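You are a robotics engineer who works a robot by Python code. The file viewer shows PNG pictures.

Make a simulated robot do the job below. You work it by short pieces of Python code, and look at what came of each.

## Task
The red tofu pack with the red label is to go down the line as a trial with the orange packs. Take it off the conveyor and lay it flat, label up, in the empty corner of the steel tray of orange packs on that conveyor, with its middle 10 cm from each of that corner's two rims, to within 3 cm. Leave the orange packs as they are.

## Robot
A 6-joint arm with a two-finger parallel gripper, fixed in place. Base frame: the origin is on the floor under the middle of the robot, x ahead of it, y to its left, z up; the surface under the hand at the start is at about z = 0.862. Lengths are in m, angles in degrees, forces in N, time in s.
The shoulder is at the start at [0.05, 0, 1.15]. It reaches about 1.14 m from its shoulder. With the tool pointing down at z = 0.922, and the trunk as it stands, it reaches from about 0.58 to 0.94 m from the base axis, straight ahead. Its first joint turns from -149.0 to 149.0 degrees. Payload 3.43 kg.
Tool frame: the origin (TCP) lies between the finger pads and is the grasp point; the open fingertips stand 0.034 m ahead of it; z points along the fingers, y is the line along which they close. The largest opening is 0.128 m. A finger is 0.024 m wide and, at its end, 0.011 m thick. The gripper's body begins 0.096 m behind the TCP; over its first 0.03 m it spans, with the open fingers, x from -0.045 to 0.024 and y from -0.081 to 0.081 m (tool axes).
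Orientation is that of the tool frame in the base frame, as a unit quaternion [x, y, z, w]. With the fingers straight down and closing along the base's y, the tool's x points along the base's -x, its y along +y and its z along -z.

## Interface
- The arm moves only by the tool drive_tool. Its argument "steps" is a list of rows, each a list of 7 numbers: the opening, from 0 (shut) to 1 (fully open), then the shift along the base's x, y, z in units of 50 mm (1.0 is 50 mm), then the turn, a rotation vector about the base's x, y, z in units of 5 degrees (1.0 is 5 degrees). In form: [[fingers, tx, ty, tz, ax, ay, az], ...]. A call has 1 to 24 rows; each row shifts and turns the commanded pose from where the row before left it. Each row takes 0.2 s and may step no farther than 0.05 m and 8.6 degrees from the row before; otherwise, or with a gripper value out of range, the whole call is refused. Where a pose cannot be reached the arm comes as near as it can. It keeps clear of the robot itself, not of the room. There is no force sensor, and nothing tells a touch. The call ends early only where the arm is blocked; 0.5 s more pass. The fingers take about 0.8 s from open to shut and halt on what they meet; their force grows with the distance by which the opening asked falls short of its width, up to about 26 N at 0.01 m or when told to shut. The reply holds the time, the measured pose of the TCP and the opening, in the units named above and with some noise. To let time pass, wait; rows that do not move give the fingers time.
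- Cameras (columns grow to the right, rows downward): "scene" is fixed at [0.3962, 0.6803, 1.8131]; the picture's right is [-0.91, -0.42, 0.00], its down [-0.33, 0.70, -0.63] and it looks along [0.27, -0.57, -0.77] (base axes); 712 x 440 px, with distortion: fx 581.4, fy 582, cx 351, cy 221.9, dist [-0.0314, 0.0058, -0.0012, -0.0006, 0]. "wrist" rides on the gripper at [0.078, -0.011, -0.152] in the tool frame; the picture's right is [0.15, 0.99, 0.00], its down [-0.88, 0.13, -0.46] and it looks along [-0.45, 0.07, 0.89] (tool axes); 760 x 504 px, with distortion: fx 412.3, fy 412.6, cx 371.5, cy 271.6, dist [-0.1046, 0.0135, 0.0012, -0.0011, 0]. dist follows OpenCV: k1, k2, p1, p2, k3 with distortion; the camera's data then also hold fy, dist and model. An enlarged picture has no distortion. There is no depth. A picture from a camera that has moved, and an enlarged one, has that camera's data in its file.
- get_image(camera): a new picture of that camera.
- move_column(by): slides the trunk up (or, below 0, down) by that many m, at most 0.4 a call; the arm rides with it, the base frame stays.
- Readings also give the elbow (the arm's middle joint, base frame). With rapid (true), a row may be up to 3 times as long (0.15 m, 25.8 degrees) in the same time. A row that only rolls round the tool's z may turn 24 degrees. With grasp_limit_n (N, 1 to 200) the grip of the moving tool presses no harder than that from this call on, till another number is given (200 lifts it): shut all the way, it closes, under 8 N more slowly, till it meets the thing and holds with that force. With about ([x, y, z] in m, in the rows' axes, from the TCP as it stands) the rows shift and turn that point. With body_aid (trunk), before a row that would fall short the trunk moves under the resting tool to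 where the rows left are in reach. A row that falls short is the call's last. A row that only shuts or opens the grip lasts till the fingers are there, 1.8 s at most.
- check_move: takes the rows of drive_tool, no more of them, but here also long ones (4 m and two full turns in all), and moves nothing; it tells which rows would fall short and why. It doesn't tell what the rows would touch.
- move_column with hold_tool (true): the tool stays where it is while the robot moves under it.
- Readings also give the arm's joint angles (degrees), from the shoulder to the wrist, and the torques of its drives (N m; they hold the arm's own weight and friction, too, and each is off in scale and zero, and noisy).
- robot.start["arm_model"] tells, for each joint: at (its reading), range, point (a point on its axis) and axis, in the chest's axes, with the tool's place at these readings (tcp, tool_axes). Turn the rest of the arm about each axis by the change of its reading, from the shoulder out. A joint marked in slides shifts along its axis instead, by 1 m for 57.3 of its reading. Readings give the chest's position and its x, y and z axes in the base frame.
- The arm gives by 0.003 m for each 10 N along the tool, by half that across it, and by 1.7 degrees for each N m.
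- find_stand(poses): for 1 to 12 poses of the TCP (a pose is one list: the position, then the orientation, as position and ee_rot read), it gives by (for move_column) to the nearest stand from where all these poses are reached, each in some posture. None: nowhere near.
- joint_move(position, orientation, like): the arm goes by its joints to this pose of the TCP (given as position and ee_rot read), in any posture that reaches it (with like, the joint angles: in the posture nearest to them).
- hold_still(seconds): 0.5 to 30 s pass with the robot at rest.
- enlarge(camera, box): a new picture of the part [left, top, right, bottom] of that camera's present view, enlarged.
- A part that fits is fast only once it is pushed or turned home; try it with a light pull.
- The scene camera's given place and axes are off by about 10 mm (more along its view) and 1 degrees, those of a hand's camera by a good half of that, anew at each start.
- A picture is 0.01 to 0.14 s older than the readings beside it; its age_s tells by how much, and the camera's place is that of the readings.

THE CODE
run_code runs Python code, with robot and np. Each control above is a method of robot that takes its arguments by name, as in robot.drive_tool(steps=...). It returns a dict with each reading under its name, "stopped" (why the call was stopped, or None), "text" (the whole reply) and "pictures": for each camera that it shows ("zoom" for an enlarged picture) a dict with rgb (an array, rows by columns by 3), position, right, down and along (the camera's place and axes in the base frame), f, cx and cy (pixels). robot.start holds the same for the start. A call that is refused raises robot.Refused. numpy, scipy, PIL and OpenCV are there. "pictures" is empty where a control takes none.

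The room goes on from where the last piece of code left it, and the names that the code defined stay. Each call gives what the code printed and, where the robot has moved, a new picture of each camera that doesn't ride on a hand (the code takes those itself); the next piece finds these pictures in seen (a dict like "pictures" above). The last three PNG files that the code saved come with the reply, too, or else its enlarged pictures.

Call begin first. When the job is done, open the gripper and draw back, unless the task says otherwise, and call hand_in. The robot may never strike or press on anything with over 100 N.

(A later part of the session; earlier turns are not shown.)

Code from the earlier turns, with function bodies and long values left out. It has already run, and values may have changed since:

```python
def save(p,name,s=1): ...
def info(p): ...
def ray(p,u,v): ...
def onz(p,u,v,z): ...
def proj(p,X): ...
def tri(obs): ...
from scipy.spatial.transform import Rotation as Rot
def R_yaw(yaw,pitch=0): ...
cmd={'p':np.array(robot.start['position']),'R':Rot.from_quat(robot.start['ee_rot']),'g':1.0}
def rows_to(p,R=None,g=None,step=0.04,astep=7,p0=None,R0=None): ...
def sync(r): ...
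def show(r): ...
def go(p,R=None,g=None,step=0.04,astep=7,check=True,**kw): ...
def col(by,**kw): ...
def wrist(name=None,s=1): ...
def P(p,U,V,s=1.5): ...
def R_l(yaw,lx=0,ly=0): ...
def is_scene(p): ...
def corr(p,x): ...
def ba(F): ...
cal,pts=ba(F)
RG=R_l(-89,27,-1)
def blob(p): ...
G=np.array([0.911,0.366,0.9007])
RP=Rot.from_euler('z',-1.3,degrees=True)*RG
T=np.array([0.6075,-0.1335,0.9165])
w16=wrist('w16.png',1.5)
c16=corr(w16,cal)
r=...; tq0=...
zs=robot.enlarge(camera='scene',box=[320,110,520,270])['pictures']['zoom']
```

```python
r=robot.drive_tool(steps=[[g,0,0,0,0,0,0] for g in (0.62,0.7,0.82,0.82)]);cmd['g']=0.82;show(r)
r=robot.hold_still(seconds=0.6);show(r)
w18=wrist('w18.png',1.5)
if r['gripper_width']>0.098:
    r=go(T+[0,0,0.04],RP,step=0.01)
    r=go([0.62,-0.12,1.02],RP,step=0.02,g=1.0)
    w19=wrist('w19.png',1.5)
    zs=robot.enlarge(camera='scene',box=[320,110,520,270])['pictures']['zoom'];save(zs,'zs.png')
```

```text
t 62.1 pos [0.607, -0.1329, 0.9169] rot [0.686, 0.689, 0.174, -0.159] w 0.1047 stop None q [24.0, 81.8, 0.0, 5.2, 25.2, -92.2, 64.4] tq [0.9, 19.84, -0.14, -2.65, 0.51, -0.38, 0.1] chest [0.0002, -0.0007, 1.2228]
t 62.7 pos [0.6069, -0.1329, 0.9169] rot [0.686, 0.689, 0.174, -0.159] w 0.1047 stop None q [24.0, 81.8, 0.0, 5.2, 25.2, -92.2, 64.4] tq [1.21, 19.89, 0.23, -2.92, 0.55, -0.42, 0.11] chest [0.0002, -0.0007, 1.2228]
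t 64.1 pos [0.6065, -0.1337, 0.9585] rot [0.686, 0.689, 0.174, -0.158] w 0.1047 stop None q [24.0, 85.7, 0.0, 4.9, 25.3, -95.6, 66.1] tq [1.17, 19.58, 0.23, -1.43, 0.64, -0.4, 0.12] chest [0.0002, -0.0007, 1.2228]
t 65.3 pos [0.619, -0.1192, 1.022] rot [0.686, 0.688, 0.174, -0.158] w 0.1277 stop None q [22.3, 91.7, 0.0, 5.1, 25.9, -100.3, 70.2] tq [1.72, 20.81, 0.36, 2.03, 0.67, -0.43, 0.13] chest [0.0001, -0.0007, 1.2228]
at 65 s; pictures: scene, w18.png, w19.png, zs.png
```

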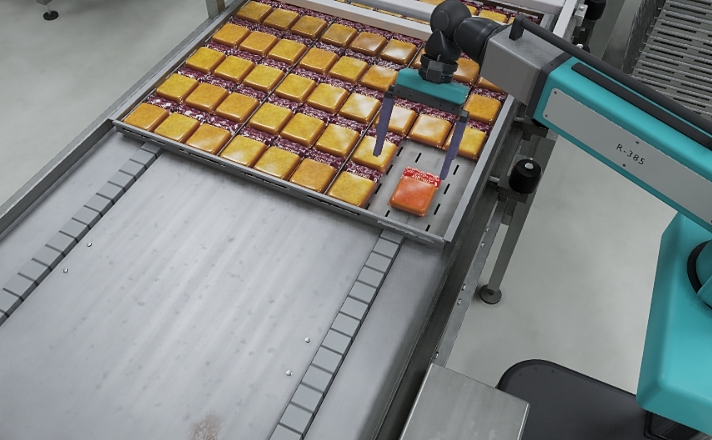

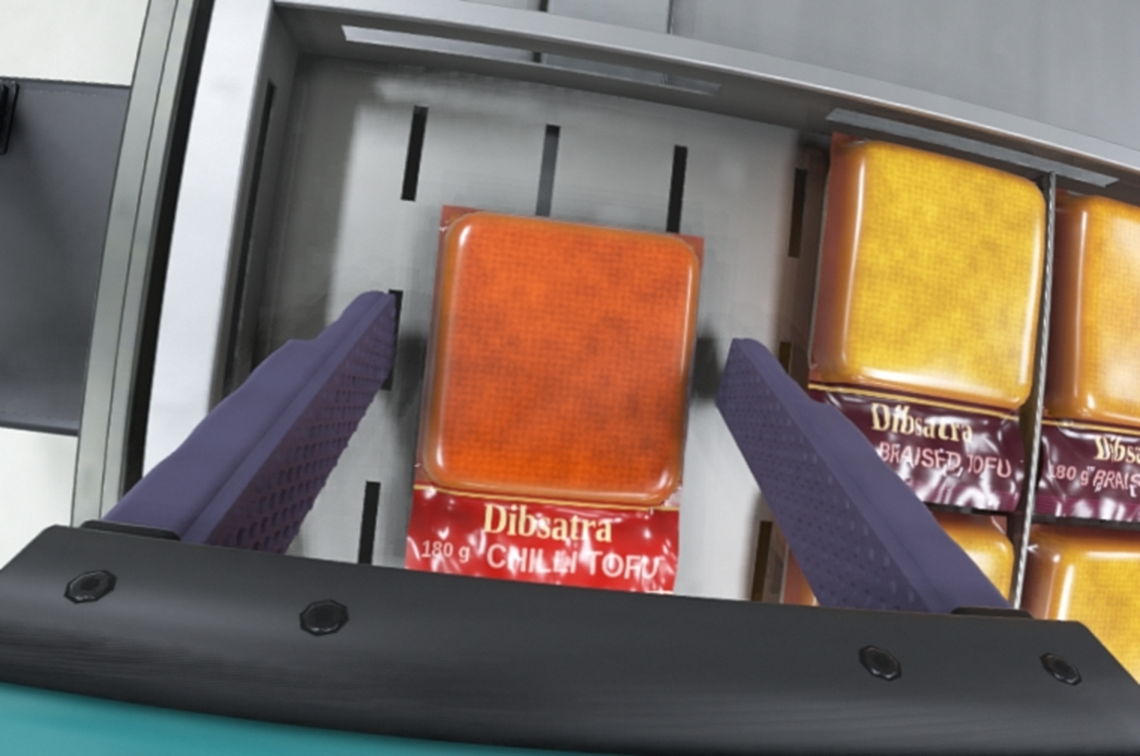

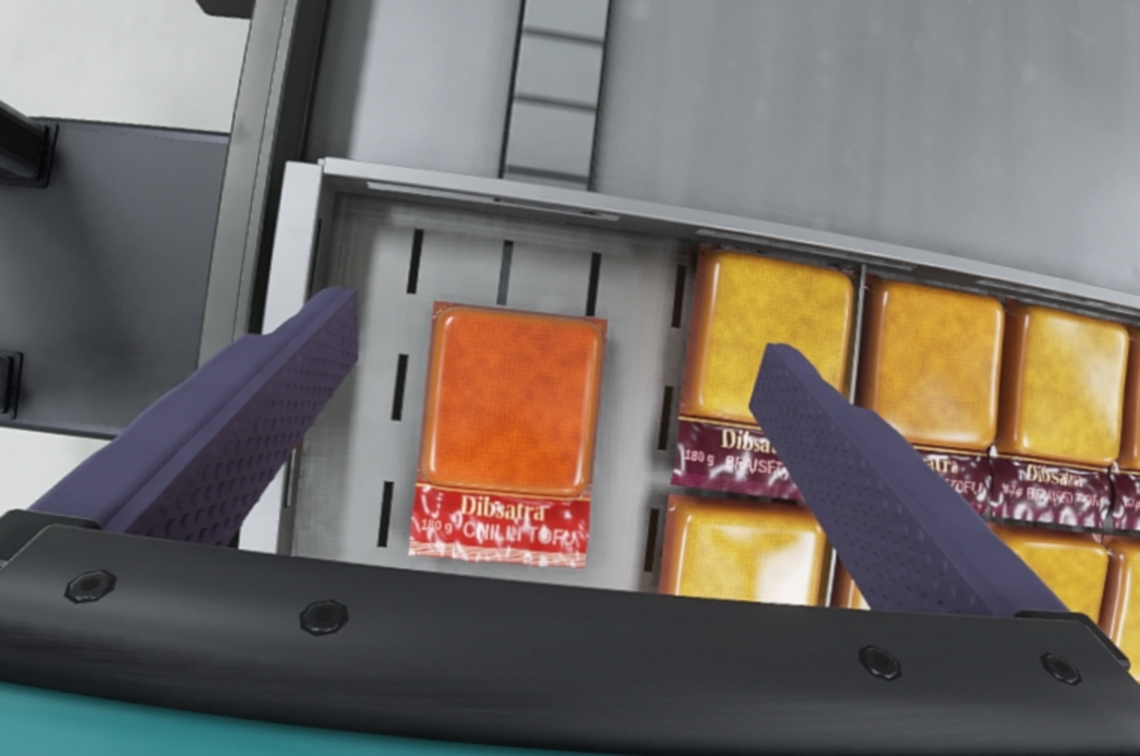

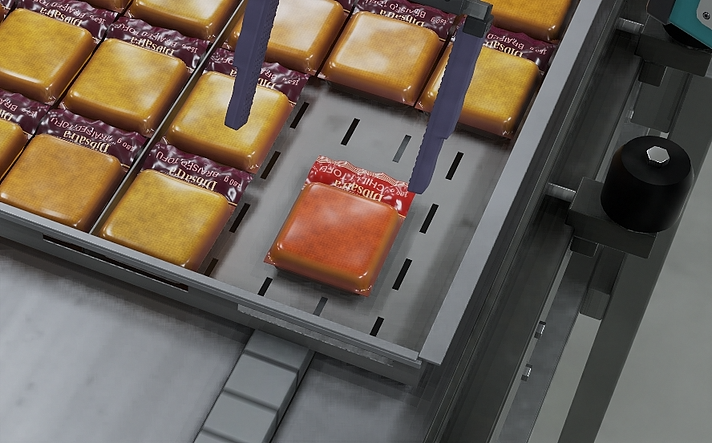

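```python
c19=corr(w19,cal)
C=np.array([onz(c19,*P(c19,*uv)[1:],z) for uv,z in [((434,301),.894),((607,319),.894),((409,554),.897),((584,567),.897)]])
mid=C.mean(0);print(C,mid)
a=onz(c19,*P(c19,323,173)[1:],0.908);b=onz(c19,*P(c19,279,520)[1:],0.908);c=onz(c19,*P(c19,700,226)[1:],0.908)
print('rim',a,b,c,'dist',mid[0]-(a[0]+b[0])/2,(a[1]+c[1])/2-mid[1])
r=go([0.76,0.12,1.12],R_yaw(-90),step=0.03)
r=robot.hold_still(seconds=3);show(r)
zs2=robot.enlarge(camera='scene',box=[320,110,520,270])['pictures']['zoom'];save(zs2,'zs2.png')
r=go([0.76,0.30,1.12],R_yaw(-90),step=0.03)
zs3=robot.enlarge(camera='scene',box=[320,110,520,270])['pictures']['zoom'];save(zs3,'zs3.png')
```

```text
[[ 0.5667 -0.0796  0.894 ]
 [ 0.6496 -0.0778  0.894 ]
 [ 0.569  -0.1986  0.897 ]
 [ 0.6515 -0.1969  0.897 ]] [ 0.6092 -0.1382  0.8955]
rim [ 0.5113 -0.0296  0.908 ] [ 0.5111 -0.187   0.908 ] [ 0.6868 -0.0303  0.908 ] dist 0.0979770848379602 0.1083159781259434
t 67.8 pos [0.7603, 0.1186, 1.1219] rot [0.707, 0.708, -0.001, 0.0] w 0.1277 stop None q [-9.5, 101.4, 0.0, 12.3, 0.0, -101.4, 99.4] tq [0.31, 23.26, 0.19, 6.33, -0.01, -0.31, 0.18] chest [0.0001, -0.0011, 1.2228]
t 70.8 pos [0.7603, 0.1186, 1.1218] rot [0.707, 0.708, -0.001, 0.0] w 0.1277 stop None q [-9.4, 101.4, 0.0, 12.3, 0.0, -101.5, 99.3] tq [0.95, 24.19, 0.04, 6.15, 0.02, -0.22, 0.12] chest [0.0002, -0.0007, 1.2228]
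t 72.5 pos [0.7598, 0.2987, 1.1219] rot [0.707, 0.708, -0.002, 0.0] w 0.1277 stop None q [-22.9, 100.6, 0.0, 15.2, -0.1, -100.7, 112.8] tq [1.42, 25.17, 0.22, 5.64, 0.05, -0.11, 0.08] chest [0.0003, -0.0009, 1.2228]
at 73 s; pictures: scene, zs2.png, zs3.png
```

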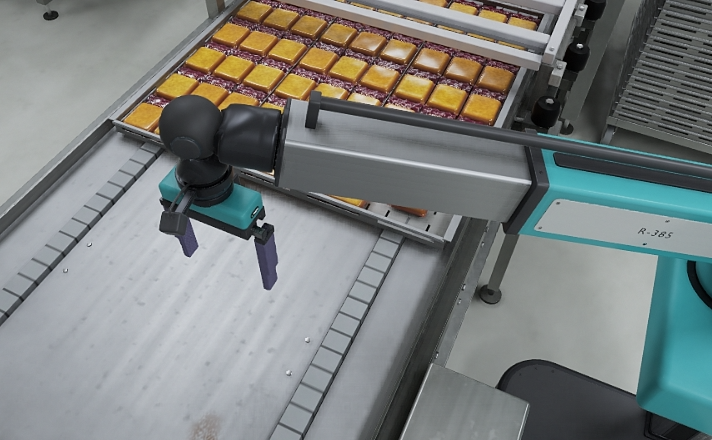

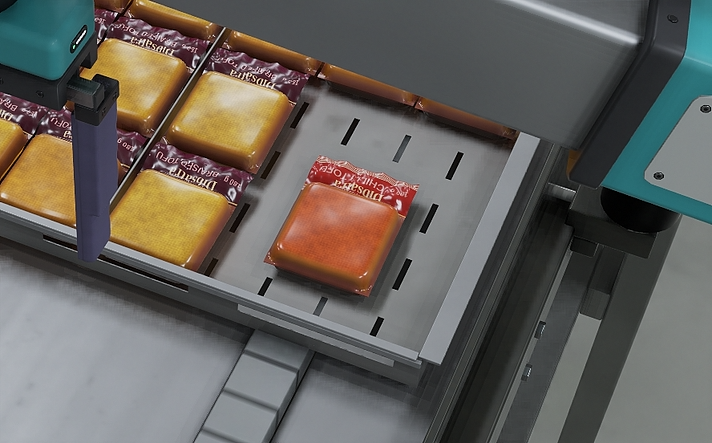

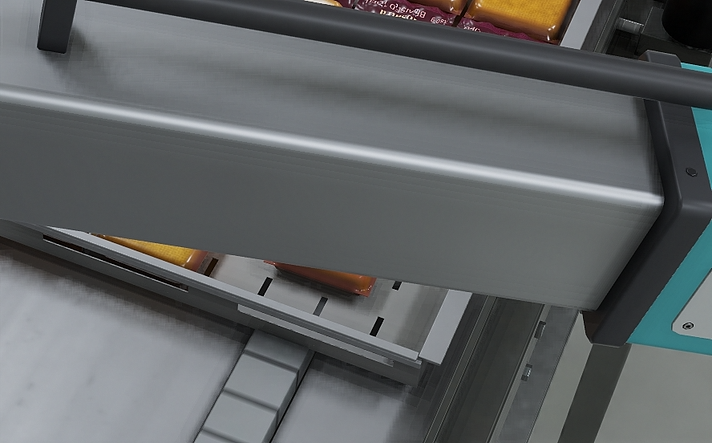

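Request:
hand_in()

```text
Handed in.
```

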